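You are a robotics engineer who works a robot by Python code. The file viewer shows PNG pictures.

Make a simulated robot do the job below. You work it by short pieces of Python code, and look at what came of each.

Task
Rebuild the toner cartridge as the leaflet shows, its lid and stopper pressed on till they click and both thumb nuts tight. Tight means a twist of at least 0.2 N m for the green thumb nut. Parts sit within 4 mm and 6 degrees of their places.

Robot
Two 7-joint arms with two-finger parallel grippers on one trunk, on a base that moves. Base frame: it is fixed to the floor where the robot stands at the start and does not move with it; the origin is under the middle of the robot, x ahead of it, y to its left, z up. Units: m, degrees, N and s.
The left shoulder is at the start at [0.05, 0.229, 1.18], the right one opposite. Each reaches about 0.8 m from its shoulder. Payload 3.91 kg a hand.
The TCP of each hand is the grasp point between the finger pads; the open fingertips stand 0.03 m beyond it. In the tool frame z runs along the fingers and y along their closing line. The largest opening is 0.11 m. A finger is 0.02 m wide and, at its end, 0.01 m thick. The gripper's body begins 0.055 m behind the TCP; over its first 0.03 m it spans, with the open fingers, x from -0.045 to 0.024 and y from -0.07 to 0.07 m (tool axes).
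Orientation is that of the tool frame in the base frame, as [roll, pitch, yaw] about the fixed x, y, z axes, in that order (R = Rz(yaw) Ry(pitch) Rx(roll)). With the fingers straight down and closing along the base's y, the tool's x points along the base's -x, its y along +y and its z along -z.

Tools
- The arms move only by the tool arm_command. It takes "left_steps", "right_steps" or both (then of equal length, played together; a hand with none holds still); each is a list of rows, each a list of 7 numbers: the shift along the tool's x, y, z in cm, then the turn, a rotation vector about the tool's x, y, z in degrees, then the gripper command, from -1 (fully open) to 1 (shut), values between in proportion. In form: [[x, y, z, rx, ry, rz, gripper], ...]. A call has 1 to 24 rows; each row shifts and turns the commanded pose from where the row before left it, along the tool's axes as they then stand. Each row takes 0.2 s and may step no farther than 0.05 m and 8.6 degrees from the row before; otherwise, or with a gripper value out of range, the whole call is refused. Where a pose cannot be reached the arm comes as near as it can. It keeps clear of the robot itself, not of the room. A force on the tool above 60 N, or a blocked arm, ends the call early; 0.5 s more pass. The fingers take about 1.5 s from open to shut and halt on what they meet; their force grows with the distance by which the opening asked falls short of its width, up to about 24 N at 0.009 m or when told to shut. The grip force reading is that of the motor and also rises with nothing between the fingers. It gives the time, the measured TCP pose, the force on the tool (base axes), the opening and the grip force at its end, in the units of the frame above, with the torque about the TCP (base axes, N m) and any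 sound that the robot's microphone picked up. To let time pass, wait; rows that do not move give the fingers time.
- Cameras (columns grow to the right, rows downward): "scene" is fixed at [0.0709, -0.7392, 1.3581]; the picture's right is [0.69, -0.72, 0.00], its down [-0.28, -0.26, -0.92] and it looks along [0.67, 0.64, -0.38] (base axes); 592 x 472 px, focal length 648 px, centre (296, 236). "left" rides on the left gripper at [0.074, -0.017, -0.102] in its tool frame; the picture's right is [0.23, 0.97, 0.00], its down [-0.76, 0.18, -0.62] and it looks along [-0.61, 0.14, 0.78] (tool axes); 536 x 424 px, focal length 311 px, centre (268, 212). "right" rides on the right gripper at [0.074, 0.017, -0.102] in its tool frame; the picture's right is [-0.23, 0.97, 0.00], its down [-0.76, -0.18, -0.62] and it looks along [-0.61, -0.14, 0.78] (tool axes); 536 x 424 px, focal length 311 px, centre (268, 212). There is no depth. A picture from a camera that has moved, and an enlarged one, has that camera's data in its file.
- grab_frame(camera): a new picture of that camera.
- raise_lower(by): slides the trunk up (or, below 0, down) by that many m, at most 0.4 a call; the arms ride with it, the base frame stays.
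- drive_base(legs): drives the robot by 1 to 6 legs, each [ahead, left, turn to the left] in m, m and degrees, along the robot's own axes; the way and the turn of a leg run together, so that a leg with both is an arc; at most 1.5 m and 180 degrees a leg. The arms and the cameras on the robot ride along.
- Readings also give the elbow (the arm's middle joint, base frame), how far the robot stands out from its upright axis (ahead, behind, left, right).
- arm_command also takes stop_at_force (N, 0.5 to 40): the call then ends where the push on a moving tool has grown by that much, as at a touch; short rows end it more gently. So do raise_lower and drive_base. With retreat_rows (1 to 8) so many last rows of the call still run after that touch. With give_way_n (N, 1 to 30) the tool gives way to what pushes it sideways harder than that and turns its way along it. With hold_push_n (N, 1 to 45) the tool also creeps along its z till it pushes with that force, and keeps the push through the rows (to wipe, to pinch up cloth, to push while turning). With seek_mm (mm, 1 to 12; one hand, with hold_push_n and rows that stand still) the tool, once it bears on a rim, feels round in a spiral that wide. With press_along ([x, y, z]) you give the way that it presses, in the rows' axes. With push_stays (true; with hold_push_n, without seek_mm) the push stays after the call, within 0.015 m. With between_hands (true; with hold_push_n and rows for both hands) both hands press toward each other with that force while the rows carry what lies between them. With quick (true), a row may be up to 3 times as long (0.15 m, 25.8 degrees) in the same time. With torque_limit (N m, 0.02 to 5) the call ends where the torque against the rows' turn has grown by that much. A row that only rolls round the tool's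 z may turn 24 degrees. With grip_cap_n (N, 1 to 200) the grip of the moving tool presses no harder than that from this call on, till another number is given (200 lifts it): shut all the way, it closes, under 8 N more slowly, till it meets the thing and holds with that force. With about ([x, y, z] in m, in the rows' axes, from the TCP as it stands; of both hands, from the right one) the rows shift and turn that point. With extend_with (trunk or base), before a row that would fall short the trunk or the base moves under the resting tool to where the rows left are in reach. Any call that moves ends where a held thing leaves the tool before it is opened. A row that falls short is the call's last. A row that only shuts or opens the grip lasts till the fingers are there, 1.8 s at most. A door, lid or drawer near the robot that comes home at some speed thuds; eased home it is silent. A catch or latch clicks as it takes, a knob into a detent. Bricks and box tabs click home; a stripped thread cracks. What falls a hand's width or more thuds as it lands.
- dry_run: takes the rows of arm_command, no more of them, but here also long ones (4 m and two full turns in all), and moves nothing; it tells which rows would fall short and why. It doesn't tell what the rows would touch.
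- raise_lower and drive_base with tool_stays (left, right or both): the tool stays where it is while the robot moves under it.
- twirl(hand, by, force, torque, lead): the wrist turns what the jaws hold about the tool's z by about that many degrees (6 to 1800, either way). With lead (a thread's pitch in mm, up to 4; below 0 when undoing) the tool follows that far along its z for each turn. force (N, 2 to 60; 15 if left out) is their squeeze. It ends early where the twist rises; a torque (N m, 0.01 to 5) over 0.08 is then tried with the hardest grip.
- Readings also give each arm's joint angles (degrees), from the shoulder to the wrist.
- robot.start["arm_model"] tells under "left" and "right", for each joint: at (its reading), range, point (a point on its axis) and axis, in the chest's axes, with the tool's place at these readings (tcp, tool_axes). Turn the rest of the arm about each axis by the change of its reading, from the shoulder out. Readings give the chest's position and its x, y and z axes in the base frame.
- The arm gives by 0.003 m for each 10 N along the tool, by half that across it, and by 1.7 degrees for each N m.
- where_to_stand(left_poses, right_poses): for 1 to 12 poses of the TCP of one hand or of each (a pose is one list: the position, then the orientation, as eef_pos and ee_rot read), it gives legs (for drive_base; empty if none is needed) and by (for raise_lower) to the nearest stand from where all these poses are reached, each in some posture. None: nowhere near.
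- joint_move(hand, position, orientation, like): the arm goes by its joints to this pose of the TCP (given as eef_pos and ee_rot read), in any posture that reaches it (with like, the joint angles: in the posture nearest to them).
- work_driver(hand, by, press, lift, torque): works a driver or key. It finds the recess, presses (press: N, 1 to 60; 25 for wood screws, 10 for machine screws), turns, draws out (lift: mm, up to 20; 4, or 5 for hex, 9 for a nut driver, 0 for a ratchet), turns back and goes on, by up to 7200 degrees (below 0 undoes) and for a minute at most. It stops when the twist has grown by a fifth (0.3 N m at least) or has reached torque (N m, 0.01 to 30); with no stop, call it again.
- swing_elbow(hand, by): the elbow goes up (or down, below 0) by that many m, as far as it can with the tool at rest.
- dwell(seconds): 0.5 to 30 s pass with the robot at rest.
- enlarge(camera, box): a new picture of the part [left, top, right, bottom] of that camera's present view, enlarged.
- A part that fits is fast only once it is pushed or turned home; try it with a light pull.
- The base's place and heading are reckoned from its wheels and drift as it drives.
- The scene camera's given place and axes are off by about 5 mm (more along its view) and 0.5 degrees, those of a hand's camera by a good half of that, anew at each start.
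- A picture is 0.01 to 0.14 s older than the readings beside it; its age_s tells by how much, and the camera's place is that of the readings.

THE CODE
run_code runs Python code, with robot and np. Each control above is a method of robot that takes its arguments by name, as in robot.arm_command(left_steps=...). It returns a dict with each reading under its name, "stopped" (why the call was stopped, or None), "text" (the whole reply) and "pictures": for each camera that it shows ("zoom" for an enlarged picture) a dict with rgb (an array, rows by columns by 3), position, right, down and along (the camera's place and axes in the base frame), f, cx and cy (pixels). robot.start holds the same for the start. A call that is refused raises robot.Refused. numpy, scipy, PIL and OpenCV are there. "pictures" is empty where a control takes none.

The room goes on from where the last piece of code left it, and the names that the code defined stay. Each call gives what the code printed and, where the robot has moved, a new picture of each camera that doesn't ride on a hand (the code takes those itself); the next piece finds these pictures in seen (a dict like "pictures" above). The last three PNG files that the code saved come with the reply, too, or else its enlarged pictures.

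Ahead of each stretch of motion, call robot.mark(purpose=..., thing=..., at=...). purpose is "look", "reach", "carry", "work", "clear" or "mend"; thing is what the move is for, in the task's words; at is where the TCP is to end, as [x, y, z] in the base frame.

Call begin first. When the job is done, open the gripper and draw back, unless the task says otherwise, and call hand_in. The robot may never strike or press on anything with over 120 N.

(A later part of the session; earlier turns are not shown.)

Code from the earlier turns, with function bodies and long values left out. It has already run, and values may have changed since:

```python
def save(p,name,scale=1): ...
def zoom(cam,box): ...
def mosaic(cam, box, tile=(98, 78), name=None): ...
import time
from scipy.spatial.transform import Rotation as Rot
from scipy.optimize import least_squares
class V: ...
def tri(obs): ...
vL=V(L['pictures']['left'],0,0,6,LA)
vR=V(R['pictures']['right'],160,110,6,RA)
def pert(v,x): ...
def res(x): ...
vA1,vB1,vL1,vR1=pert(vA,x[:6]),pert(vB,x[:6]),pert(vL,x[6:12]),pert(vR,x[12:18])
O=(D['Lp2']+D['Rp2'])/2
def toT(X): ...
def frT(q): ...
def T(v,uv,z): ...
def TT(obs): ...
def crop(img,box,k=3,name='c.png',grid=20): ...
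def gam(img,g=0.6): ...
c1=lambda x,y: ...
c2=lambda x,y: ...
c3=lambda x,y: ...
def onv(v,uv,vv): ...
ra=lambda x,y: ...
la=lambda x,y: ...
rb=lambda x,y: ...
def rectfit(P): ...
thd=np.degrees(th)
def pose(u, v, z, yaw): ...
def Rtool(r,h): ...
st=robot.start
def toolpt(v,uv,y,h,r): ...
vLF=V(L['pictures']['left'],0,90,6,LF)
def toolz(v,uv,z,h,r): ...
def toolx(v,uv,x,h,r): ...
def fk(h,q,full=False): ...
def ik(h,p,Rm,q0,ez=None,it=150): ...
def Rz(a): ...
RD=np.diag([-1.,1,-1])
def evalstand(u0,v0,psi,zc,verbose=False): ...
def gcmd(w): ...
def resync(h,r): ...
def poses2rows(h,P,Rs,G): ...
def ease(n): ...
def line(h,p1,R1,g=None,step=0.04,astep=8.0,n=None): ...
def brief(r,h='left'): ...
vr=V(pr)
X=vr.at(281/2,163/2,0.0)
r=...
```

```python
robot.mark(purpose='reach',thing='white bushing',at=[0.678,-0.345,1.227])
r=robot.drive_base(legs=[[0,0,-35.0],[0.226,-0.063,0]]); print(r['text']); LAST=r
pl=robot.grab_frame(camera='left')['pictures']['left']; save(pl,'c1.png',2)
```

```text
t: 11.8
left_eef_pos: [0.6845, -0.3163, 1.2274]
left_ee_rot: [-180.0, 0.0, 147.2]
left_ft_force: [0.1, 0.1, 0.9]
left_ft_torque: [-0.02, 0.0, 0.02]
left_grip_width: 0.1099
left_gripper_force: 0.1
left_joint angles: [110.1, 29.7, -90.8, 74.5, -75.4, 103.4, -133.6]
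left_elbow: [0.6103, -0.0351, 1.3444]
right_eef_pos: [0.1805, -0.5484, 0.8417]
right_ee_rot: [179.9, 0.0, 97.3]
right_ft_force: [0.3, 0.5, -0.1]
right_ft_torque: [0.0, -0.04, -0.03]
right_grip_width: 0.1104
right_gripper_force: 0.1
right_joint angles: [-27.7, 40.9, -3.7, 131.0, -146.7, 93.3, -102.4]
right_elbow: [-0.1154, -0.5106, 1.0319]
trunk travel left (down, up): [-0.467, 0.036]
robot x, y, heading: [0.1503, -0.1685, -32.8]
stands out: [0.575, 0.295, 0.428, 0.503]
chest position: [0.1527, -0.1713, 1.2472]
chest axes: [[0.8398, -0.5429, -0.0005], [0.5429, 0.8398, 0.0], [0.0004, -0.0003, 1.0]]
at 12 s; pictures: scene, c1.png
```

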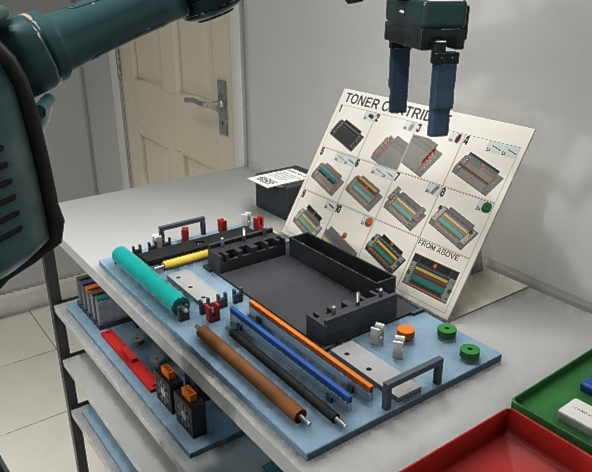

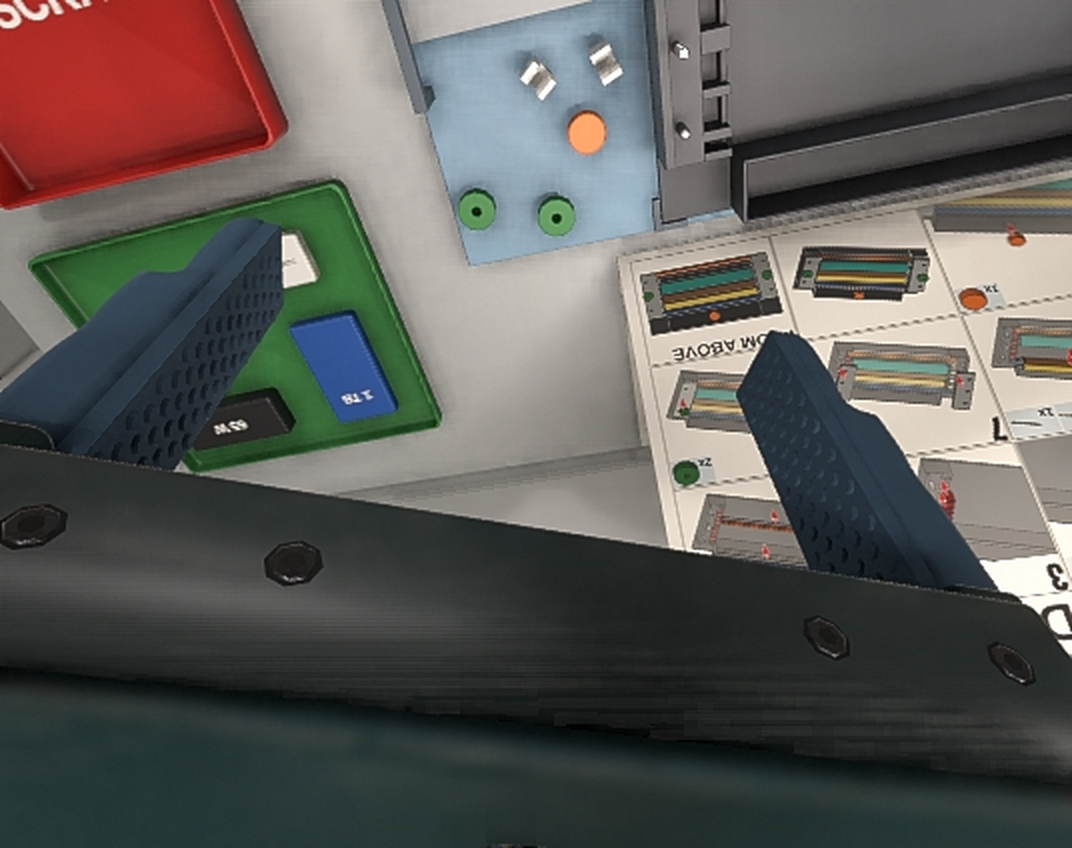

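```python
src = r'''
import numpy as np, cv2, copy
from PIL import Image, ImageDraw
from scipy.spatial.transform import Rotation as Rot
from scipy.optimize import least_squares
from scipy.ndimage import map_coordinates, gaussian_filter, gaussian_filter1d
def Rz(a): return Rot.from_euler('z',a,degrees=True).as_matrix()
def H(R=np.eye(3),p=(0,0,0)):
    M=np.eye(4); M[:3,:3]=R; M[:3,3]=p; return M
def Hx(x): return H(Rot.from_rotvec(np.asarray(x[3:6],float),degrees=True).as_matrix(),x[:3])
def xH(M): return np.r_[M[:3,3],Rot.from_matrix(M[:3,:3]).as_rotvec(degrees=True)]
def Hy(u,v,z,yaw=0): return H(Rz(yaw),(u,v,z))
def inv(M): return H(M[:3,:3].T,-M[:3,:3].T@M[:3,3])
def ap(M,X): return np.asarray(X,float)@M[:3,:3].T+M[:3,3]
def ypr(M):
    e=Rot.from_matrix(M[:3,:3]).as_euler('xyz',degrees=True); return np.round(np.r_[M[:3,3],e],2)
def camH(p):
    R=np.array([p['right'],p['down'],p['along']],float).T; u,_,vt=np.linalg.svd(R)
    return H(u@vt,np.array(p['position'])*1000)
class Tile:
    def __init__(s,p):
        s.img=np.asarray(p['rgb']); s.f=p['f']; s.cx=p['cx']; s.cy=p['cy']; s._g=None
    @property
    def g(s):
        if s._g is None: s._g=gaussian_filter(np.sqrt(s.img.astype(np.float32)+8)*16,(0.8,0.8,0))
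        return s._g
    def px(s,n): return np.stack([s.cx+s.f*n[...,0],s.cy+s.f*n[...,1]],-1)
def nrm(C,X):
    q=(np.asarray(X,float)-C[:3,3])@C[:3,:3]; return q[...,:2]/q[...,2:3]
# shape = dict(edges=[(a,b)], boxes=[(lo,hi)], cyls=[(a,b,r)], circs=[(c,r,axis)])
def shape(edges=(),boxes=(),cyls=(),circs=(),occ=()): return dict(edges=list(edges),boxes=list(boxes),cyls=list(cyls),circs=list(circs),occ=list(occ))
def boxedges(lo,hi,which='tv'):
    (a,b,c),(d,e,f)=lo,hi; E=[]; P=[(a,b),(d,b),(d,e),(a,e)]
    for i in range(4):
        p,q=P[i],P[(i+1)%4]
        if 't' in which: E.append(((*p,f),(*q,f)))
        if 'b' in which: E.append(((*p,c),(*q,c)))
        if 'v' in which: E.append(((*p,c),(*p,f)))
    return E
def segs(sh,camloc):
    """all segments, with cylinder silhouettes for a camera at camloc (object frame)"""
    S=[np.array(sh['edges'],float).reshape(-1,2,3)]
    for a,b,r in sh['cyls']:
        a=np.array(a,float);b=np.array(b,float); d=(b-a)/np.linalg.norm(b-a); w=camloc-a; w=w-d*(w@d); D=np.linalg.norm(w); w/=D; n=np.cross(d,w)
        c=r/D; sn=np.sqrt(1-c*c)
        S.append(np.array([[a+r*(c*w+k*sn*n),b+r*(c*w+k*sn*n)] for k in (1,-1)]))
    for c,r,ax in sh['circs']:
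        c=np.array(c,float); e1=np.eye(3)[(ax+1)%3]; e2=np.eye(3)[(ax+2)%3]; t=np.linspace(0,2*np.pi,20,endpoint=False)[:,None]
        m=c+r*(np.cos(t)*e1+np.sin(t)*e2); tg=(-np.sin(t)*e1+np.cos(t)*e2)*r*0.15
        S.append(np.stack([m-tg,m+tg],1))
    return np.concatenate(S)
def visible(c,X,objs,eps=0.5):
    vis=np.ones(len(X),bool)
    for sh,M in objs:
        Mi=inv(M); o=ap(Mi,c); Y=ap(Mi,X); d=Y-o; Ln=np.linalg.norm(d,axis=1); d=d/Ln[:,None]; d=np.where(np.abs(d)<1e-9,1e-9,d)
        for lo,hi in sh['boxes']:
            l_=np.minimum(lo,hi)+0.05; h_=np.maximum(lo,hi)-0.05
            t1=(l_-o)/d; t2=(h_-o)/d; tn=np.minimum(t1,t2).max(1); tf=np.maximum(t1,t2).min(1)
            vis&=~((tn<tf)&(tn<Ln-eps)&(tf>0))
        for a,b,r in list(sh['cyls'])+list(sh['occ']):
            a=np.array(a,float);b=np.array(b,float); l=np.linalg.norm(b-a); ax=(b-a)/l; r=r-0.1
            oo=o-a; op=oo-ax*(oo@ax); da=d@ax; dp=d-np.outer(da,ax); A=(dp*dp).sum(1)+1e-12; B=dp@op; disc=B*B-A*(op@op-r*r); sq=np.sqrt(np.maximum(disc,0))
            da=np.where(np.abs(da)<1e-9,1e-9,da); ta=(0.05-oo@ax)/da; tb=(l-0.05-oo@ax)/da
            tn=np.maximum((-B-sq)/A,np.minimum(ta,tb)); tf=np.minimum((-B+sq)/A,np.maximum(ta,tb))
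            vis&=~((disc>0)&(tn<tf)&(tn<Ln-eps)&(tf>0))
    return vis
def samples(sh,M,C,objs,step=1.5):
    S=segs(sh,ap(inv(M),C[:3,3])); idx=[];ts=[]
    for i,(a,b) in enumerate(S):
        l=np.linalg.norm(b-a); n=int(np.clip(l/step,1,40)); 
        idx+= [i]*n; ts+=list((np.arange(n)+0.5)/n)
    idx=np.array(idx,int); ts=np.array(ts)
    X=ap(M,S[idx,0]+(S[idx,1]-S[idx,0])*ts[:,None]); Dv=(S[idx,1]-S[idx,0])@M[:3,:3].T; Dv/=np.linalg.norm(Dv,axis=1)[:,None]
    ok=((X-C[:3,3])@C[:3,2]>20); ok[ok]=visible(C[:3,3],X[ok],objs)
    return idx[ok],ts[ok],X[ok],Dv[ok]
def measure(tiles,C,sh,M,objs,rng=1.5,step=1.5,thr=1.6):
    """rng in mm at the point's distance. returns idx,t,normalised point,normal,distance"""
    idx,ts,X,Dv=samples(sh,M,C,objs,step)
    out=[]
    if len(X)==0: return None
    n0=nrm(C,X); tg=nrm(C,X+Dv*0.1)-n0; ln=np.linalg.norm(tg,axis=1); dist=(X-C[:3,3])@C[:3,2]; tg=tg/(ln[:,None]+1e-12); nn=np.stack([-tg[:,1],tg[:,0]],1)
    todo=ln*dist>0.025
    for T in sorted(tiles,key=lambda t:-t.f):
        p=T.px(n0); rp=np.maximum(rng*T.f/dist,2.5); hh,ww=T.img.shape[:2]; mg=np.minimum(rp,12)+3
        m=todo&(p[:,0]>mg)&(p[:,0]<ww-mg)&(p[:,1]>mg)&(p[:,1]<hh-mg)
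        if not m.any(): continue
        todo&=~m; K=int(np.ceil(rp[m].max()))+2; s=np.arange(-K,K+0.01,0.5); al=np.array([-2,-1,0,1,2.])
        Q=p[m][:,None,None,:]+s[None,:,None,None]*nn[m][:,None,None,:]+al[None,None,:,None]*tg[m][:,None,None,:]-0.5
        prof=np.stack([map_coordinates(T.g[...,c],[Q[...,1],Q[...,0]],order=1,mode='nearest').mean(2) for c in range(3)],-1)
        gr=np.linalg.norm(gaussian_filter1d(prof,1.0,axis=1,order=1),axis=2)*2/1.73
        pk=np.zeros_like(gr,bool); pk[:,1:-1]=(gr[:,1:-1]>=gr[:,:-2])&(gr[:,1:-1]>gr[:,2:])
        sc=np.where(pk&(np.abs(s)[None]<=rp[m][:,None])&(gr>thr),np.sqrt(gr)*np.exp(-0.7*(s[None]/rp[m][:,None])**2),0)
        j=sc.argmax(1); ii=np.arange(len(j)); good=sc[ii,j]>0; j=np.clip(j,1,len(s)-2)
        a,b,c=gr[ii,j-1],gr[ii,j],gr[ii,j+1]; off=s[j]+0.25*(a-c)/np.minimum(a-2*b+c,-1e-6)
        q=n0[m]+nn[m]*(off/T.f)[:,None]
        out.append(np.c_[idx[m],ts[m],q,nn[m],dist[m]][good])
    return np.concatenate(out) if out else None
def resid(ms,C,sh,M):
    S=segs(sh,ap(inv(M),C[:3,3])); i=ms[:,0].astype(int); X=ap(M,S[i,0]+(S[i,1]-S[i,0])*ms[:,1:2])
    return ((nrm(C,X)-ms[:,2:4])*ms[:,4:6]).sum(1)*ms[:,6]
def fit(build,x0,sig,rngs=(2.5,1.5,0.8,0.5),step=1.5,extra=None,verbose=False,s0=0.12,wt=0.35,mu=None):
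    """build(x)-> list of views: (tiles,C,[(name,shape,M)] measured,[(shape,M)] other occluders)"""
    x=np.array(x0,float); mu=x.copy() if mu is None else np.array(mu,float); sig=np.array(sig,float)
    for rng in rngs:
        Vs=build(x); MS=[[measure(t,C,sh,M,[(a,b) for _,a,b in ob]+oc,rng,step) for _,sh,M in ob] for t,C,ob,oc in Vs]
        sc=max(s0,rng/4)
        def raw(x): return [[None if m is None or len(m)==0 else resid(m,C,sh,M) for m,(_,sh,M) in zip(ms,ob)] for ms,(t,C,ob,oc) in zip(MS,build(x))]
        def f(x):
            r=np.concatenate([a for v in raw(x) for a in v if a is not None])/sc
            r=np.sign(r)*np.sqrt(np.log1p(r*r))*wt*sc/s0
            return np.r_[r,(x-mu)/sig,extra(x) if extra else []]
        sol=least_squares(f,x,x_scale=np.minimum(sig,1.0),max_nfev=12,jac=lambda x:numjac(f,x,np.minimum(sig,1.0)*2e-3)); x=sol.x
    info=[]
    for v,(t,C,ob,oc) in zip(raw(x),build(x)):
        info.append({n:(0,0) if a is None else (len(a),round(float(np.median(np.abs(a))),2)) for a,(n,_,_) in zip(v,ob)})
    J=sol.jac; sd=np.sqrt(np.diag(np.linalg.inv(J.T@J)))
    return x,sd,info
def numjac(f,x,h):
    f0=f(x); return np.stack([(f(x+h[i]*np.eye(len(x))[i])-f0)/h[i] for i in range(len(x))],1)
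def draw(T,C,objs,name=None,k=2,g=0.7,occ=None,col=(255,255,0)):
    im=Image.fromarray((255*(T.img/255.)**g).astype(np.uint8)).resize((int(T.img.shape[1]*k),int(T.img.shape[0]*k)),Image.BICUBIC); d=ImageDraw.Draw(im)
    for sh,M in objs:
        if len(segs(sh,np.array([1e3,2e3,3e3])))==0: continue
        _,_,X,_=samples(sh,M,C,list(objs)+list(occ or []),step=0.8)
        for u,v in T.px(nrm(C,X))*k: d.rectangle([u-1,v-1,u,v],fill=col)
    if name: im.save(name)
    return im
'''
open('vis.py','w').write(src)
import importlib,sys; sys.path.insert(0,'.'); import vis; importlib.reload(vis); from vis import *
SP=dict(a=64.2,vi=115.1,vw=117.6,vm=130.9,vo=155.1,zt=930.,zf=899.5,zw=920.,zs=916.,vr=151.,ar=62.,zr=937.5,
 p1=-38.9,p2=-13.2,p3=15.5,p4=38.3,pw=17.7,s1=-56.6,s2=56.1,sw=6.8,vp=144.7,up=41.6,rp=3.0,zp=947.7,zq=955.,
 h0=68.,h1=106.,hv=108.5,hz=932.,hw=2.0)
def shell(P,sides=(1,-1),hop=True):
    g=lambda k:P[k]; E=[];B=[];Cy=[]
    gaps=[(P['s1']-P['sw']/2,P['s1']+P['sw']/2,0)]+[(P[k]-P['pw']/2,P[k]+P['pw']/2,1) for k in ('p1','p2','p3','p4')]+[(P['s2']-P['sw']/2,P['s2']+P['sw']/2,0)]
    a,zt,zf=P['a'],P['zt'],P['zf']; lim=[-a]+[x for q in gaps for x in q[:2]]+[a]
    for s in sides:
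        vi,vw,vm,vo,vr=[s*P[k] for k in ('vi','vw','vm','vo','vr')]
        for i in range(7):
            u0,u1=lim[2*i],lim[2*i+1]; B.append(((u0,vi,zf),(u1,vm,zt)))
            E+=[((u0,vi,zt),(u1,vi,zt)),((u0,vi,zt),(u0,vm,zt)),((u1,vi,zt),(u1,vm,zt)),((u0,vi,zt),(u0,vi,P['zw'])),((u1,vi,zt),(u1,vi,P['zw']))]
        for u0,u1,k in gaps:
            E.append(((u0,vm,zt),(u1,vm,zt)))
            if k: B.append(((u0,vi,zf),(u1,vw,P['zw']))); E+=[((u0,vi,P['zw']),(u1,vi,P['zw'])),((u0,vw,P['zw']),(u1,vw,P['zw']))]
            else: B.append(((u0,vi,zf),(u1,vm,P['zs']))); E+=[((u0,vi,P['zs']),(u1,vi,P['zs']))]
        B.append(((-a,vm,zf),(a,vo,zt))); B.append(((-P['ar'],vr,zt),(P['ar'],vo,P['zr'])))
        E+=[((k*a,vm,zt),(k*a,vr,zt)) for k in (1,-1)]+boxedges((-P['ar'],vr,zt),(P['ar'],vo,P['zr']),'t')+[((-P['ar'],vr,zt),(P['ar'],vr,zt))]
        E+=[((-a,vi,zf),(a,vi,zf))]+[((k*a,vv,zf),(k*a,vv,zt if vv==vo else P['zw'])) for k in (1,-1) for vv in (vi,vo)]+[((k*a,vi,zf),(k*a,vo,zf)) for k in (1,-1)]
        for u in (-P['up'],0,P['up']): Cy.append(((u,s*P['vp'],zt+1),(u,s*P['vp'],(P['zp'] if u else P['zq'])-1.5),P['rp']))
    if hop:
        h0,h1,hv,hz,w=[P[k] for k in ('h0','h1','hv','hz','hw')]
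        E+=boxedges((h0,-hv,zf),(h1,hv,hz),'tv')+boxedges((h0+w,-hv+w,zf),(h1-w,hv-w,hz),'t')+[((h0,-hv,zf),(h0,hv,zf))]
        B+=[((h0,-hv,zf),(h0+w,hv,hz)),((h1-w,-hv,zf),(h1,hv,hz)),((h0,-hv,zf),(h1,-hv+w,hz)),((h0,hv-w,zf),(h1,hv,hz))]
    return shape(E,B,Cy)
BP=dict(L=16.9,T=12.0,Ht=26.7,top=2.8,pr=5.0,ch=4.5,fl=9.5)
def bush(P):
    l,t,h=P['L']/2,P['T']/2,P['Ht']; E=[];B=[((-l,-t,1),(l,t,P['fl']))]
    for s in (1,-1):
        a,b,c=s*l,s*(l-P['top']),s*(l-P['pr'])
        E+=boxedges((a,-t,0),(b,t,h),'t'); B+=[((a,-t,1),(b,t,h)),((a,-t,1),(c,t,h-P['ch']))]
        for k in (1,-1): E+=[((a,k*t,1.5),(a,k*t,h)),((c,k*t,P['fl']),(c,k*t,h-P['ch'])),((c,k*t,h-P['ch']),(b,k*t,h))]
    return shape(E,B)
def tiles(cam,boxes):
    return [Tile(zoom(cam,[float(b) for b in bx])) for bx in boxes]
def cover(cam,box,k):
    W,Hh=(592,472) if cam=='scene' else (536,424); tw,thh=W/k,Hh/k; l,t,r,b=box
    l=max(l,0);t=max(t,0);r=min(r,W);b=min(b,Hh); ov=16/k
    def sp(l,r,w,W):
        if r-l<=w: return [float(np.clip((l+r-w)/2,0,W-w))]
        n=int(np.ceil((r-l-ov)/(w-ov))); return list(np.linspace(l,r-w,n))
    return tiles(cam,[[x,y,x+tw,y+thh] for y in sp(t,b,thh,Hh) for x in sp(l,r,tw,W)])
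TW0=H(Rz(thd),(O[0]*1000,O[1]*1000,0))   # tray frame in the true base frame (mm)
def vH(v): return H(v.R,v.p*1000)
CS=inv(TW0)@vH(vA1)
def Tv(v): return Tile(dict(rgb=v.img,f=v.f,cx=v.cx,cy=v.cy))
sc_t=cover('scene',[130,200,500,385],6)
l1_t=cover('left',[190,0,536,140],4); l1=Tile(pl); C1=inv(TW0)@camH(pl)
draw(l1,C1,[(shell(SP),np.eye(4))],'c1.png',k=3)
print(len(sc_t),len(l1_t))
```

```text
12 6
at 12 s; pictures: c1.png
```

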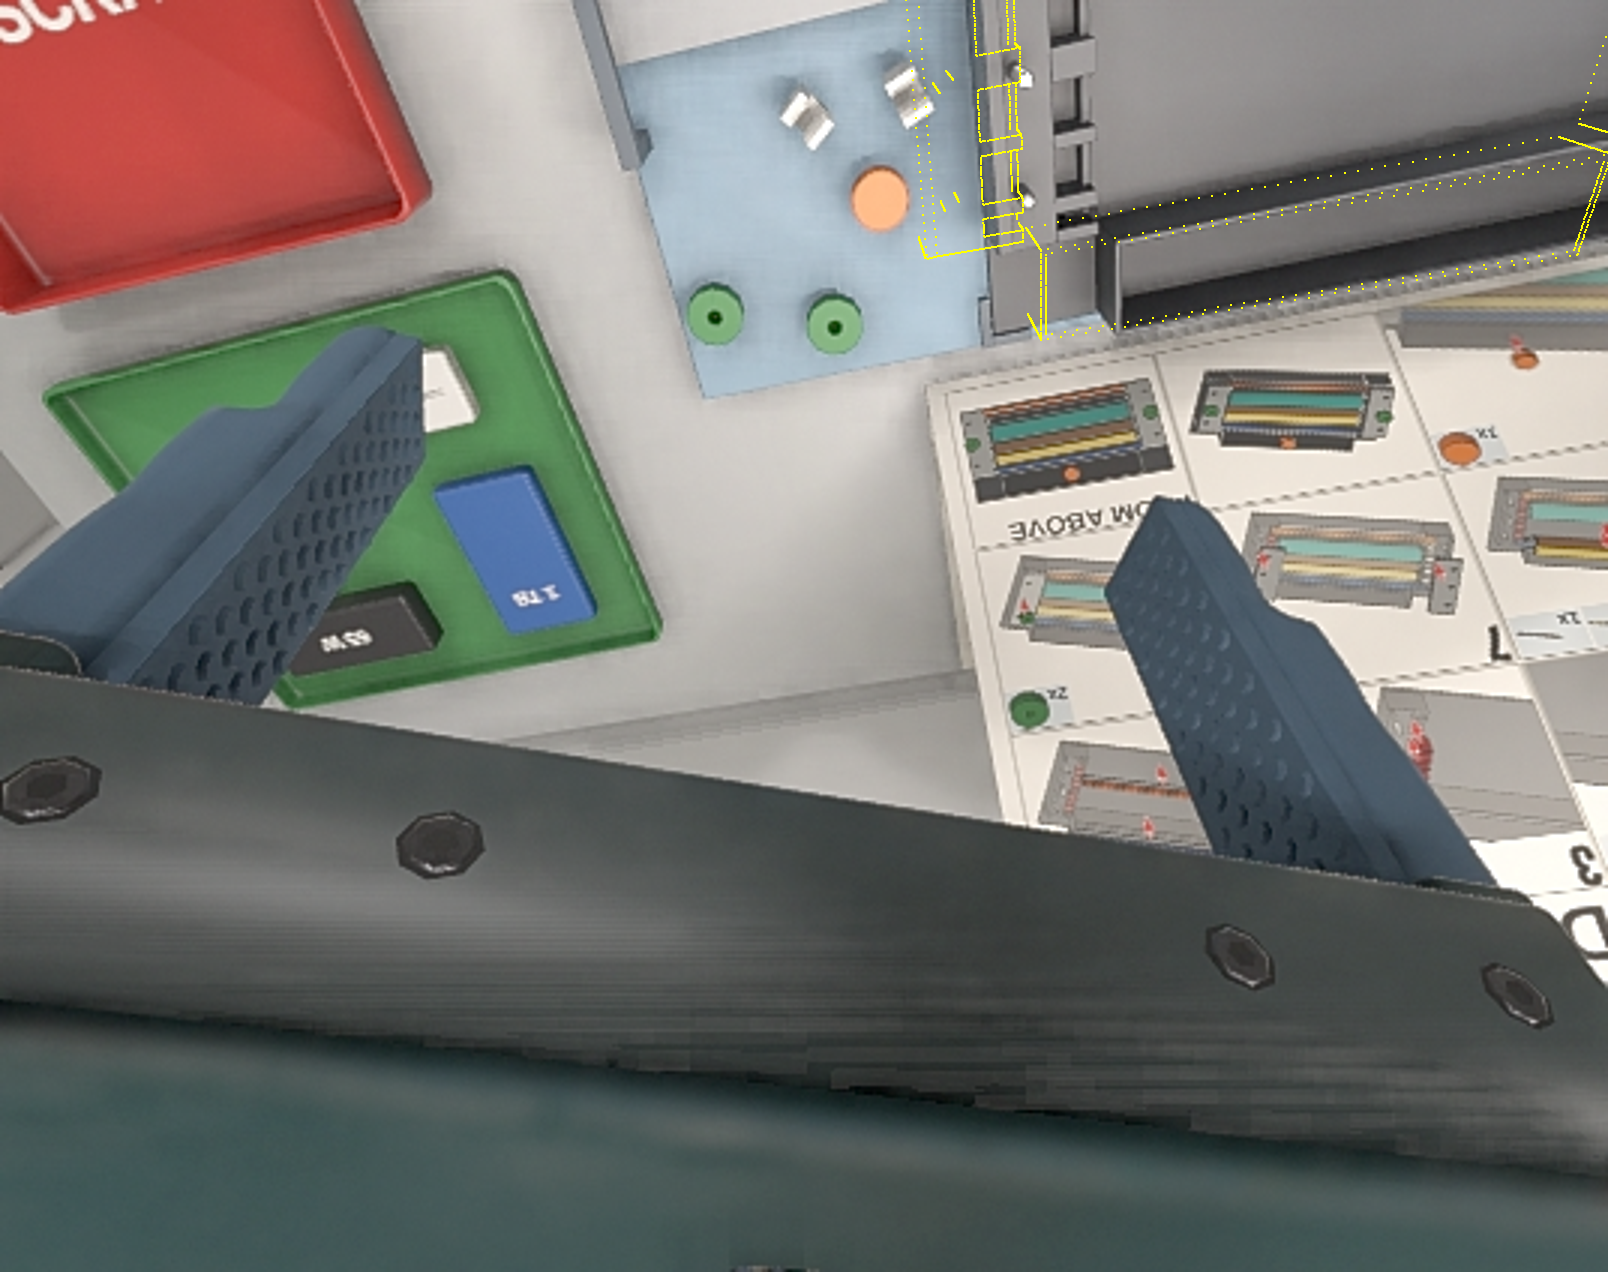

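```python
def pnp(T,C0,pairs,sp=50,sr=(0.4,0.4,5)):
    def mk(x): return H(Rot.from_rotvec(x[3:],degrees=True).as_matrix()@C0[:3,:3],C0[:3,3]+x[:3])
    X=np.array([p[1] for p in pairs],float); U=np.array([p[0] for p in pairs],float)
    s=least_squares(lambda x:np.r_[(T.px(nrm(mk(x),X))-U).ravel()/0.5,x[:2]/sp,x[2]/2,x[3:]/np.array(sr)],np.zeros(6))
    print(np.round(s.x,2),np.round(s.fun[:-6]/2,1)); return mk(s.x)
C1b=pnp(l1,C1,[((715/3,317/3),(72.9,-278.5,908.5)),((834/3,327/3),(88.2,-226.7,908.5)),((880/3,200/3),(38.9,-198.4,911.8)),((1025/3,78/3),(0,-144.7,955)),((1028/3,201/3),(41.6,-144.7,947.7)),((704/3,398/3),(115.3,-296.3,893.5))])
zz=Tile(zoom('left',[300,0,536,140]))
draw(zz,C1b,[(shell(SP),np.eye(4))],'c1.png',k=3)
zs=Tile(zoom('scene',[195,220,435,360]))
draw(zs,CS,[(shell(SP),np.eye(4))],'c2.png',k=3)
```

```text
[ -1.71 -24.65  -1.83   0.15   0.33  -2.28] [-0.1 -0.1  0.1 -0.1 -0.   0.  -0.1  0.3 -0.1 -0.2  0.2 -0.1]
at 12 s; pictures: c1.png, c2.png
```

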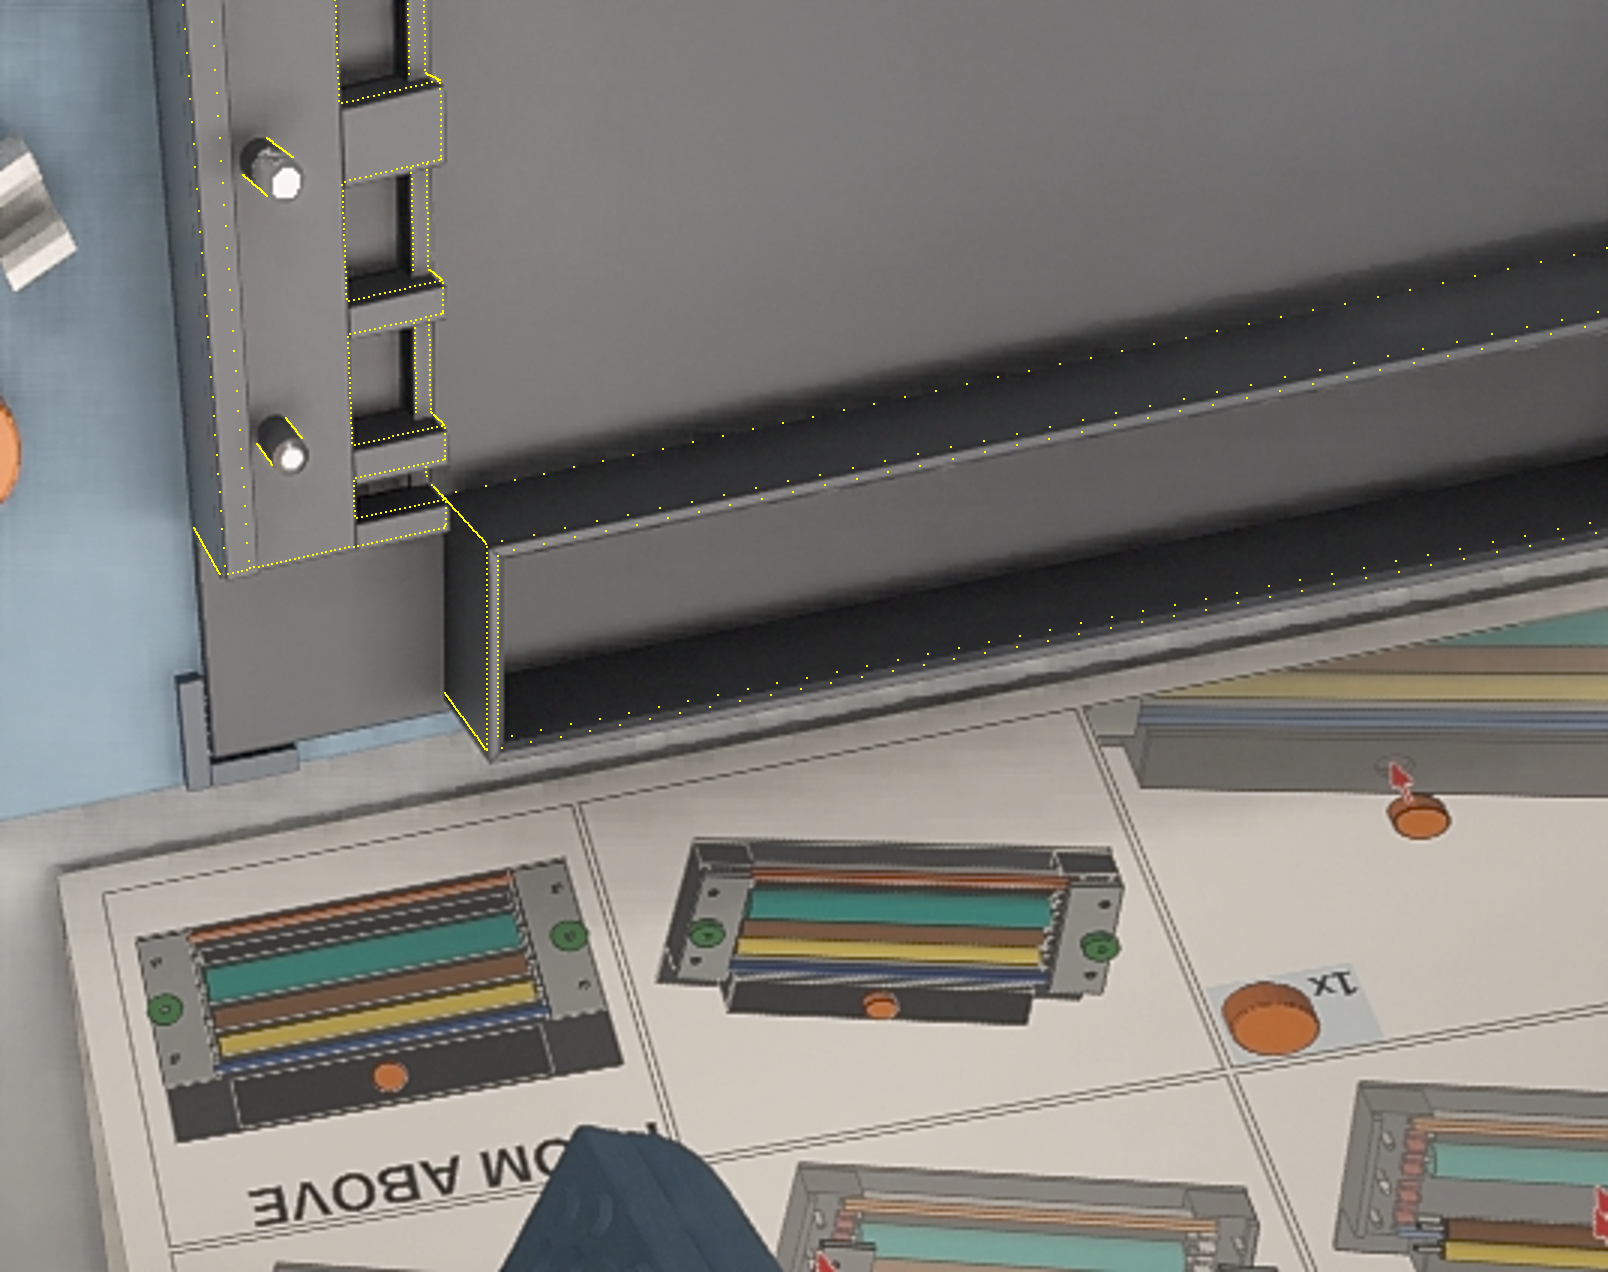

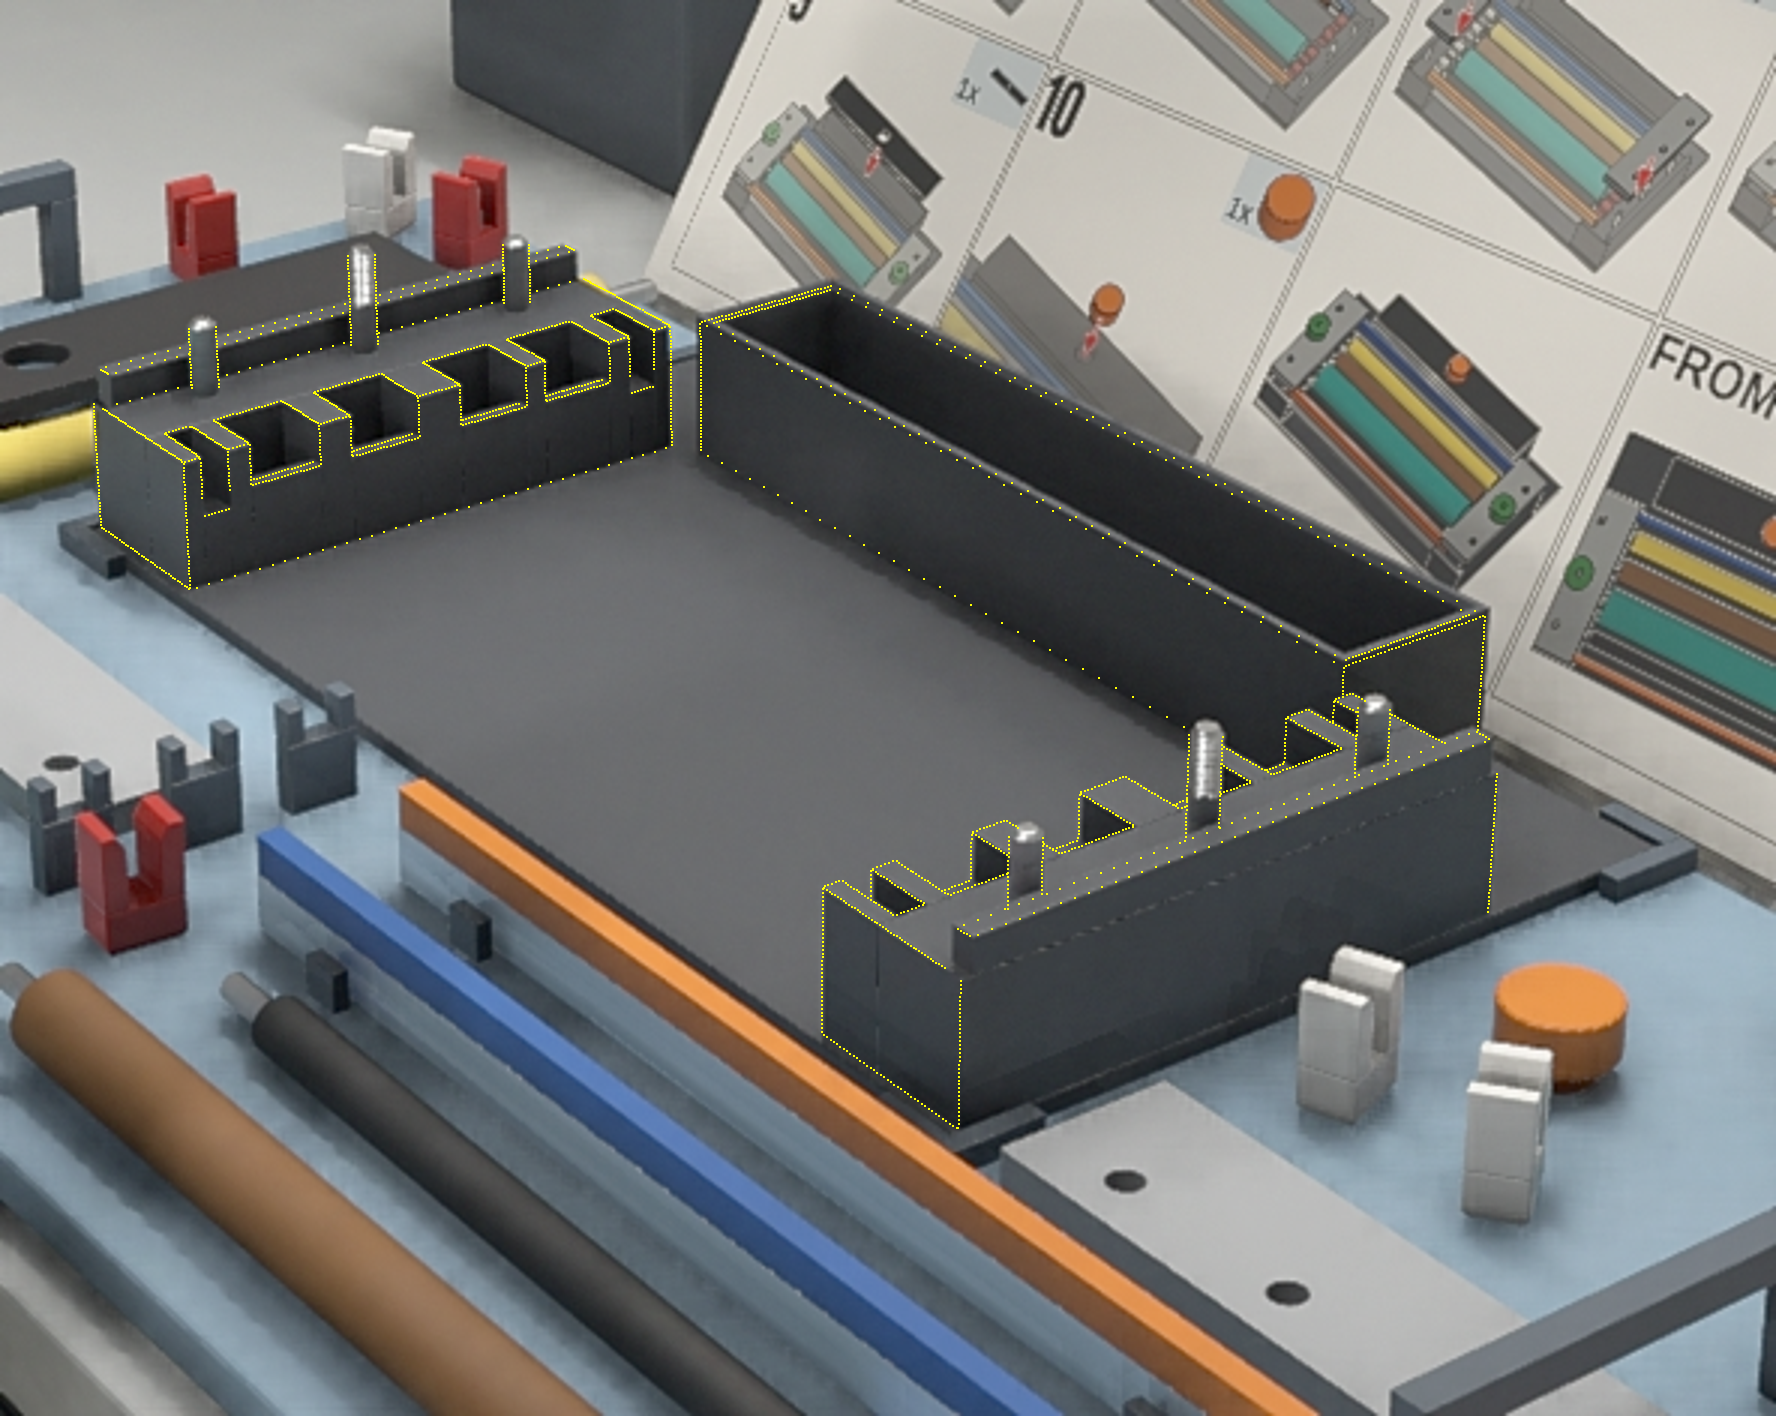

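```python
l1_f=cover('left',[20,100,500,290],4); sc_f=cover('scene',[380,40,460,140],6)
FP=dict(hw=9.9,tip=30.0,pad=0.0)
def fingers(w,P=FP,meas=True):
    E=[];B=[((-24,-72,-110),(24,72,-54.5))]; hw,tip=P['hw'],P['tip']
    for s in (1,-1):
        y=s*(w/2+P['pad'])
        B+=[((-hw,y,-55),(hw,y+s*10.2,tip)),((-hw-0.5,y,-55),(hw+0.5,y+s*15.5,4.5))]
        if meas: E+=[((-hw+1.5,y,tip),(hw-1.5,y,tip)),((-hw,y,tip-2),(-hw,y,-20)),((hw,y+s*1,tip),(hw,y+s*5,tip))]
    return shape(E,B)
def toolH(r,h='left'): return H(Rtool(r,h),np.array(r[h+'_eef_pos'])*1000)
HE0=H(Rot.from_matrix(np.array([[0.2277,-0.7613,-0.6071],[0.9737,0.1779,0.1422],[-0.0003,-0.6235,0.7818]])).as_matrix(),(74,-17,-102))
print(xH(inv(toolH(LAST))@camH(pl)),xH(HE0))
# hand-eye first guess from fingertip corners
TLF=Tv(vLF)
cor=[((844,137),(9.9,-55,30)),((849,377),(-9.9,-55,30)),((2312,449),(9.9,55,30)),((2207,645),(-9.9,55,30))]
s=least_squares(lambda x:np.r_[(TLF.px(nrm(HE0@Hx(x),np.array([c[1] for c in cor],float)))-np.array([c[0] for c in cor])).ravel()/3,x[:3]/3,x[3:]/0.3],np.zeros(6))
HE=HE0@Hx(s.x); print(s.x,xH(HE),s.fun[:8]*3)
BU={'W3':(3.6,-182.4,21),'W4':(3.5,-222,37),'R4':(-143.4,-1.9,-4.5),'W1':(-97.2,281.3,87.5),'R1':(-41.9,281.5,58),'R2':(34,280,87),'W2':(88.9,282.4,30),'R3':(96.4,250.9,22)}
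ZT=893.5
sk=[k for k in SP if k not in('zt',)]; bk=list(BP); un=list(BU)
TRA,TLA=Tv(vR),Tv(vL); CR0=inv(TW0)@vH(vR1); CL0=inv(TW0)@vH(vL1)
def dC(C,x): return H(Rot.from_rotvec(x[3:6],degrees=True).as_matrix()@C[:3,:3],C[:3,3]+x[:3])
HER=inv(toolH(st,'right'))@vH(vR)
I4=np.eye(4)
handle=shape(boxedges((-86.7,288,922),(3.5,296,930),'t')+boxedges((-86.7,-296,922),(3.5,-288,930),'t'),[((-86.7,288,922),(3.5,296,930)),((-86.7,288,893),(-78.7,296,930)),((-4.5,288,893),(3.5,296,930)),((-86.7,-296,922),(3.5,-288,930))])
misc=shape([],[((-145,214.7,893),(71,253.2,907.4))]+[((u0,261.4,893),(u0+15.3,267,909.5)) for u0 in (-94.5,-122,-150)]+[((u0+k,261.4,893),(u0+k+4.2,267,918)) for u0 in (-94.5,-122,-150) for k in (0,11.1)])
def unpack(x):
    i=31; P=dict(SP); P.update(zip(sk,x[i:i+len(sk)])); i+=len(sk); Q=dict(zip(bk,x[i:i+len(bk)])); i+=len(bk); U=dict(zip(un,x[i:].reshape(-1,3)))
    return dC(CS,x[0:6]),dC(C1b,x[6:12]),dC(CR0,x[12:18]),dC(CL0,x[18:24]),HE@Hx(x[24:30]),x[30],P,Q,U
def build(x):
    cs,c1_,cr,cl,he,zt_,P,Q,U=unpack(x); sh=shell(P); b=bush(Q); ob=[('shell',sh,I4)]+[(n,b,Hy(U[n][0],U[n][1],zt_,U[n][2])) for n in un]; f=fingers(110); oc=[(handle,I4),(misc,I4)]
    return [(sc_t,cs,ob,oc),(l1_t+l1_f,c1_,ob[:3]+[('f',f,c1_@inv(he))],oc),([TRA],cr,ob[:4],oc+[(fingers(108),cr@inv(HER))]),([TLA],cl,[ob[0]]+ob[4:7],oc+[(fingers(108),cl@inv(he))])]
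x0=np.r_[np.zeros(30),ZT,[SP[k] for k in sk],[BP[k] for k in bk],np.array([BU[n] for n in un]).ravel()]
x0[31+sk.index('hz')]=933; x0[31+sk.index('h0')]=68.5;x0[31+sk.index('h1')]=107; x0[31+sk.index('hv')]=108
sig=np.r_[np.tile([2,2,2,.2,.2,.2],4),[2,2,2,.3,.3,.3],1,np.full(len(sk),0.7),np.full(len(bk),0.7),np.tile([1.5,1.5,4],len(un))]
t0=time.time(); x,sd,info=fit(build,x0,sig,rngs=(1.5,1.0,0.6),step=2.0); print(time.time()-t0)
cs,c1_,cr,cl,he,zt_,P,Q,U=unpack(x)
print(x[:31].round(2)); print({k:round(float(v),2) for k,v in P.items()}); print({k:round(float(v),2) for k,v in Q.items()}); print({k:v.round(2).tolist() for k,v in U.items()}); print(info); print(xH(he))
```

```text
[  71.0673  -16.1769 -101.      -32.5201  -25.8468   73.7536] [  74.      -17.     -102.      -32.5421  -25.7886   73.7365]
[ 1.1745  0.7962  7.8966 -0.1995 -0.0805  0.0926] [ 68.8674 -14.5918 -96.3232 -32.6862 -25.9665  73.8194] [ 0.4782 -5.1924  1.7876  5.5051  0.1018 -2.4898 -2.5768  2.9563]
25.01787257194519
[  3.12  -0.49  -2.2    0.14   0.05   0.11  -0.26  -2.47  -0.75   0.25  -0.01   0.2    1.85  -1.11   1.89   0.07   0.29   0.05   0.66   1.82   0.84
  -0.21   0.17  -0.06  -0.     0.5    0.09   0.08  -0.02   0.05 893.6 ]
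{'a': 63.96, 'vi': 115.33, 'vw': 118.7, 'vm': 131.46, 'vo': 155.58, 'zt': 930.0, 'zf': 899.52, 'zw': 920.24, 'zs': 915.95, 'vr': 150.32, 'ar': 62.0, 'zr': 938.06, 'p1': -38.38, 'p2': -12.75, 'p3': 15.86, 'p4': 38.51, 'pw': 17.59, 's1': -56.14, 's2': 56.29, 'sw': 6.74, 'vp': 144.96, 'up': 41.46, 'rp': 2.95, 'zp': 947.7, 'zq': 955.0, 'h0': 67.17, 'h1': 105.43, 'hv': 109.23, 'hz': 934.01, 'hw': 1.91}
{'L': 16.87, 'T': 11.81, 'Ht': 26.71, 'top': 3.22, 'pr': 5.01, 'ch': 3.66, 'fl': 9.5}
{'W3': [2.89, -182.52, 20.5], 'W4': [2.89, -222.24, 37.07], 'R4': [-143.05, -1.97, -4.11], 'W1': [-97.59, 281.67, 86.99], 'R1': [-42.24, 281.89, 58.46], 'R2': [33.86, 279.55, 86.65], 'W2': [88.19, 281.89, 29.07], 'R3': [95.64, 250.18, 21.65]}
[{'shell': (1190, 0.1), 'W3': (74, 0.14), 'W4': (75, 0.05), 'R4': (81, 0.11), 'W1': (54, 0.12), 'R1': (72, 0.09), 'R2': (71, 0.07), 'W2': (74, 0.11), 'R3': (71, 0.06)}, {'shell': (484, 0.09), 'W3': (28, 0.05), 'W4': (28, 0.03), 'f': (68, 0.02)}, {'shell': (406, 0.09), 'W3': (76, 0.07), 'W4': (75, 0.1), 'R4': (81, 0.09)}, {'shell': (202, 0.06), 'W1': (75, 0.06), 'R1': (68, 0.09), 'R2': (82, 0.07)}]
[ 68.4315 -14.4934 -96.5693 -32.6217 -25.9214  73.8889]
at 12 s; pictures: 197_zoom.png, 198_zoom.png, 199_zoom.png
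```

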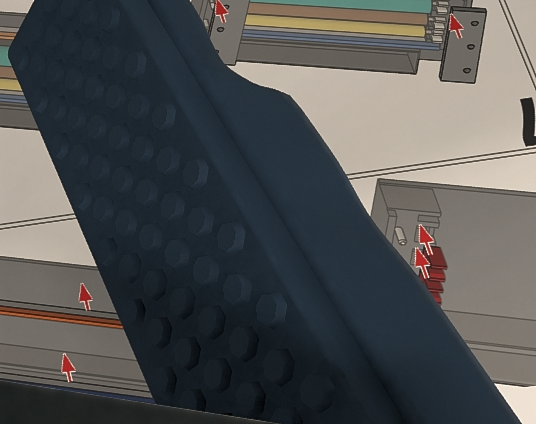

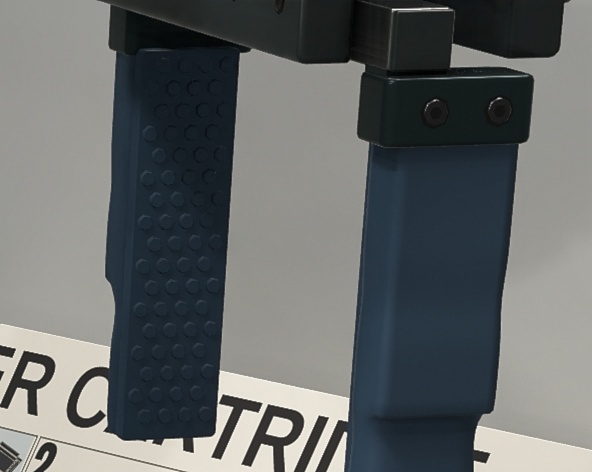

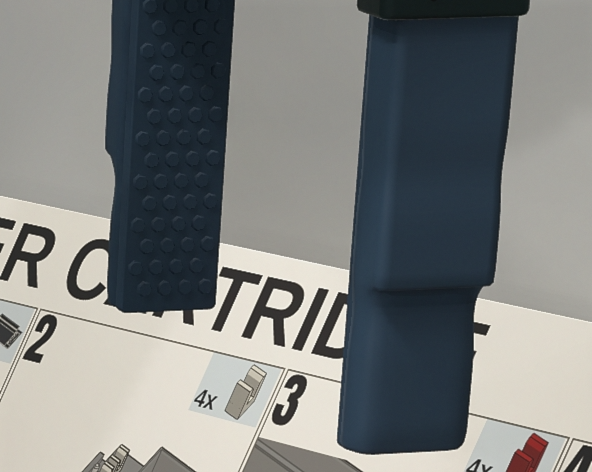

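```python
SP=dict(P); BP=dict(Q); BU={k:list(v) for k,v in U.items()}; ZT=float(zt_); CS=cs; C1=c1_; CR0=cr; CL0=cl
HEn=HE0@Hx([0.6,0.6,3.5,0,0,0]); HEn=H(HE0[:3,:3],(71.5,-15.5,-99))   # provisional
HE=HEn
TIP=30.0
# tray frame in the arm's (odometry) frame, level
M_=toolH(LAST)@HE@inv(C1); print(ypr(M_))
yaw_=ypr(M_)[5]; tcpT=(C1@inv(HE))[:3,3]; tcpT[2]=LAST['left_eef_pos'][2]*1000
TW=H(Rz(yaw_),np.array(LAST['left_eef_pos'])*1000-Rz(yaw_)@tcpT); print(ypr(TW))
PT=inv(TW)@toolH(LAST); WID=110.; print(ypr(PT))
def tp(u,v,ztip,yaw): return H(Rz(yaw)@RD,(u,v,ztip+TIP))
def cur(M=None):
    M=PT if M is None else M
    Rr=M[:3,:3]@RD; return np.r_[M[:2,3],M[2,3]-TIP,np.degrees(np.arctan2(Rr[1,0],Rr[0,0]))]
def unwrap(y): return (y+90)%360-90      # yaw range -90..270
def plan(wps,vmax=200.,ta=0.5,wmax=39.,rad=30.,nmin=1):
    """wps: list of (u,v,ztip,yaw[,radius]); returns list of 4x4 poses"""
    c=cur(); c[3]=unwrap(c[3]); W=[c]+[np.array(w[:4],float) for w in wps]; rr=[0]+[w[4] if len(w)>4 else rad for w in wps]
    sc=np.array([1,1,1,vmax/wmax]); W=[w*sc for w in W]; D=[W[0]]
    for i in range(1,len(W)-1):
        a,b=W[i-1]-W[i],W[i+1]-W[i]; la,lb=np.linalg.norm(a)+1e-9,np.linalg.norm(b)+1e-9
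        p0=W[i]+a/la*min(rr[i],la*(0.5 if i>1 else 0.8)); p2=W[i]+b/lb*min(rr[i]*1.5,lb*(0.5 if i<len(W)-2 else 0.8))
        for t in np.linspace(0,1,15): D.append((1-t)**2*p0+2*t*(1-t)*W[i]+t*t*p2)
    D.append(W[-1]); D=np.array(D); d=np.diff(D,axis=0); ds=np.maximum(np.linalg.norm(d[:,:3],axis=1),np.abs(d[:,3]))+1e-9; s=np.r_[0,np.cumsum(ds)]
    Tc=s[-1]/vmax; Tt=Tc+ta if Tc>ta else 2*np.sqrt(Tc*ta); n=max(nmin,int(np.ceil(Tt/0.2-1e-6))); a=min(0.5,ta/(n*0.2))
    t=np.linspace(0,1,n+1)[1:]; vm=1/(1-a); e=np.where(t<a,vm*t**2/(2*a),np.where(t>1-a,1-vm*(1-t)**2/(2*a),vm*(t-a/2)))
    Qs=np.stack([np.interp(e*s[-1],s,D[:,k]) for k in range(4)],1)/sc
    tilt=Rot.from_matrix(PT[:3,:3]@tp(*cur())[:3,:3].T).as_rotvec()
    out=[]
    for q,k in zip(Qs,e):
        M=tp(*q); M[:3,:3]=Rot.from_rotvec(tilt*(1-k)).as_matrix()@M[:3,:3]; out.append(M)
    return out
def rows_of(Ms,ws):
    M0=PT; rows=[]
    for M,w in zip(Ms,ws):
        d=inv(M0)@M; x=xH(d); rows.append([*map(float,x[:3]/10),*map(float,x[3:]),gcmd(w)]); M0=M
    return rows
LOG=[]
def run(Ms,w=None,wat=0.0,quiet=False,**kw):
    """w: opening in mm (0=shut) from fraction wat of the rows on"""
    global PT,WID,LAST
    w=WID if w is None else w; n=len(Ms); ws=[WID if i<wat*n else w for i in range(n)] if np.isscalar(w) else w
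    for i in range(0,n,24):
        r=robot.arm_command(left_steps=rows_of(Ms[i:i+24],ws[i:i+24]),**kw); LAST=r
        if r['stopped']:
            PT=inv(TW)@toolH(r); WID=ws[min(n-1,i+23)]; break
        PT=Ms[min(n-1,i+23)].copy(); WID=ws[min(n-1,i+23)]
    Mr=inv(TW)@toolH(r); LOG.append((PT.copy(),Mr,r['left_joint angles']))
    if not quiet:
        ex=[l for l in r['text'].split('\n') if not l.startswith(('t:','left_','right_','trunk','robot x','stands','chest','left joints','right joints'))]
        print(f"t {r['t']} cmd {np.round(cur(),1)} read {np.round(cur(Mr),1)} F {np.round(TW[:3,:3].T@r['left_ft_force'],1)} Tz {r['left_ft_torque'][2]} w {r['left_grip_width']*1000:.1f} gf {r['left_gripper_force']} stop {r['stopped']}",*ex)
    return r
def mark(purpose,thing,q): robot.mark(purpose=purpose,thing=thing,at=[round(float(a)/1000,4) for a in ap(TW,[q[0],q[1],q[2]+TIP])])
def dry(Ms,w=None):
    print(len(Ms),robot.dry_run(left_steps=rows_of(Ms[:24],[WID]*24))['text'])
b=BU['W4']; Ms=plan([(b[0],b[1],945,b[2])]); dry(Ms)
mark('reach','white bushing',(b[0],b[1],912))
r=run(Ms,22); print(r['left_joint angles'],r['left_elbow'])
pl=robot.grab_frame(camera='left')['pictures']['left']
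draw(Tile(pl),PT@HE,[(shell(SP),I4)]+[(bush(BP),Hy(*BU[n][:2],ZT,BU[n][2])) for n in ('W3','W4')]+[(fingers(22),PT)],'c1.png',k=2)
```

```text
[714.35 -98.48  -0.35  -0.36  -0.31  -8.11]
[708.8  -89.98   0.     0.     0.    -8.11]
[   7.87 -227.48 1227.4   180.      0.    155.31]
11 every row is in reach
t 14.4 cmd [   2.9 -222.2  945.    37.1] read [   2.9 -222.   944.7   37.2] F [0.9 0.5 0.3] Tz -0.02 w 21.5 gf 0.1 stop None
[88.0, 33.5, -102.4, 84.0, -90.4, 76.4, -67.4] [0.6298, -0.0218, 1.2367]
at 14 s; pictures: scene, c1.png
```

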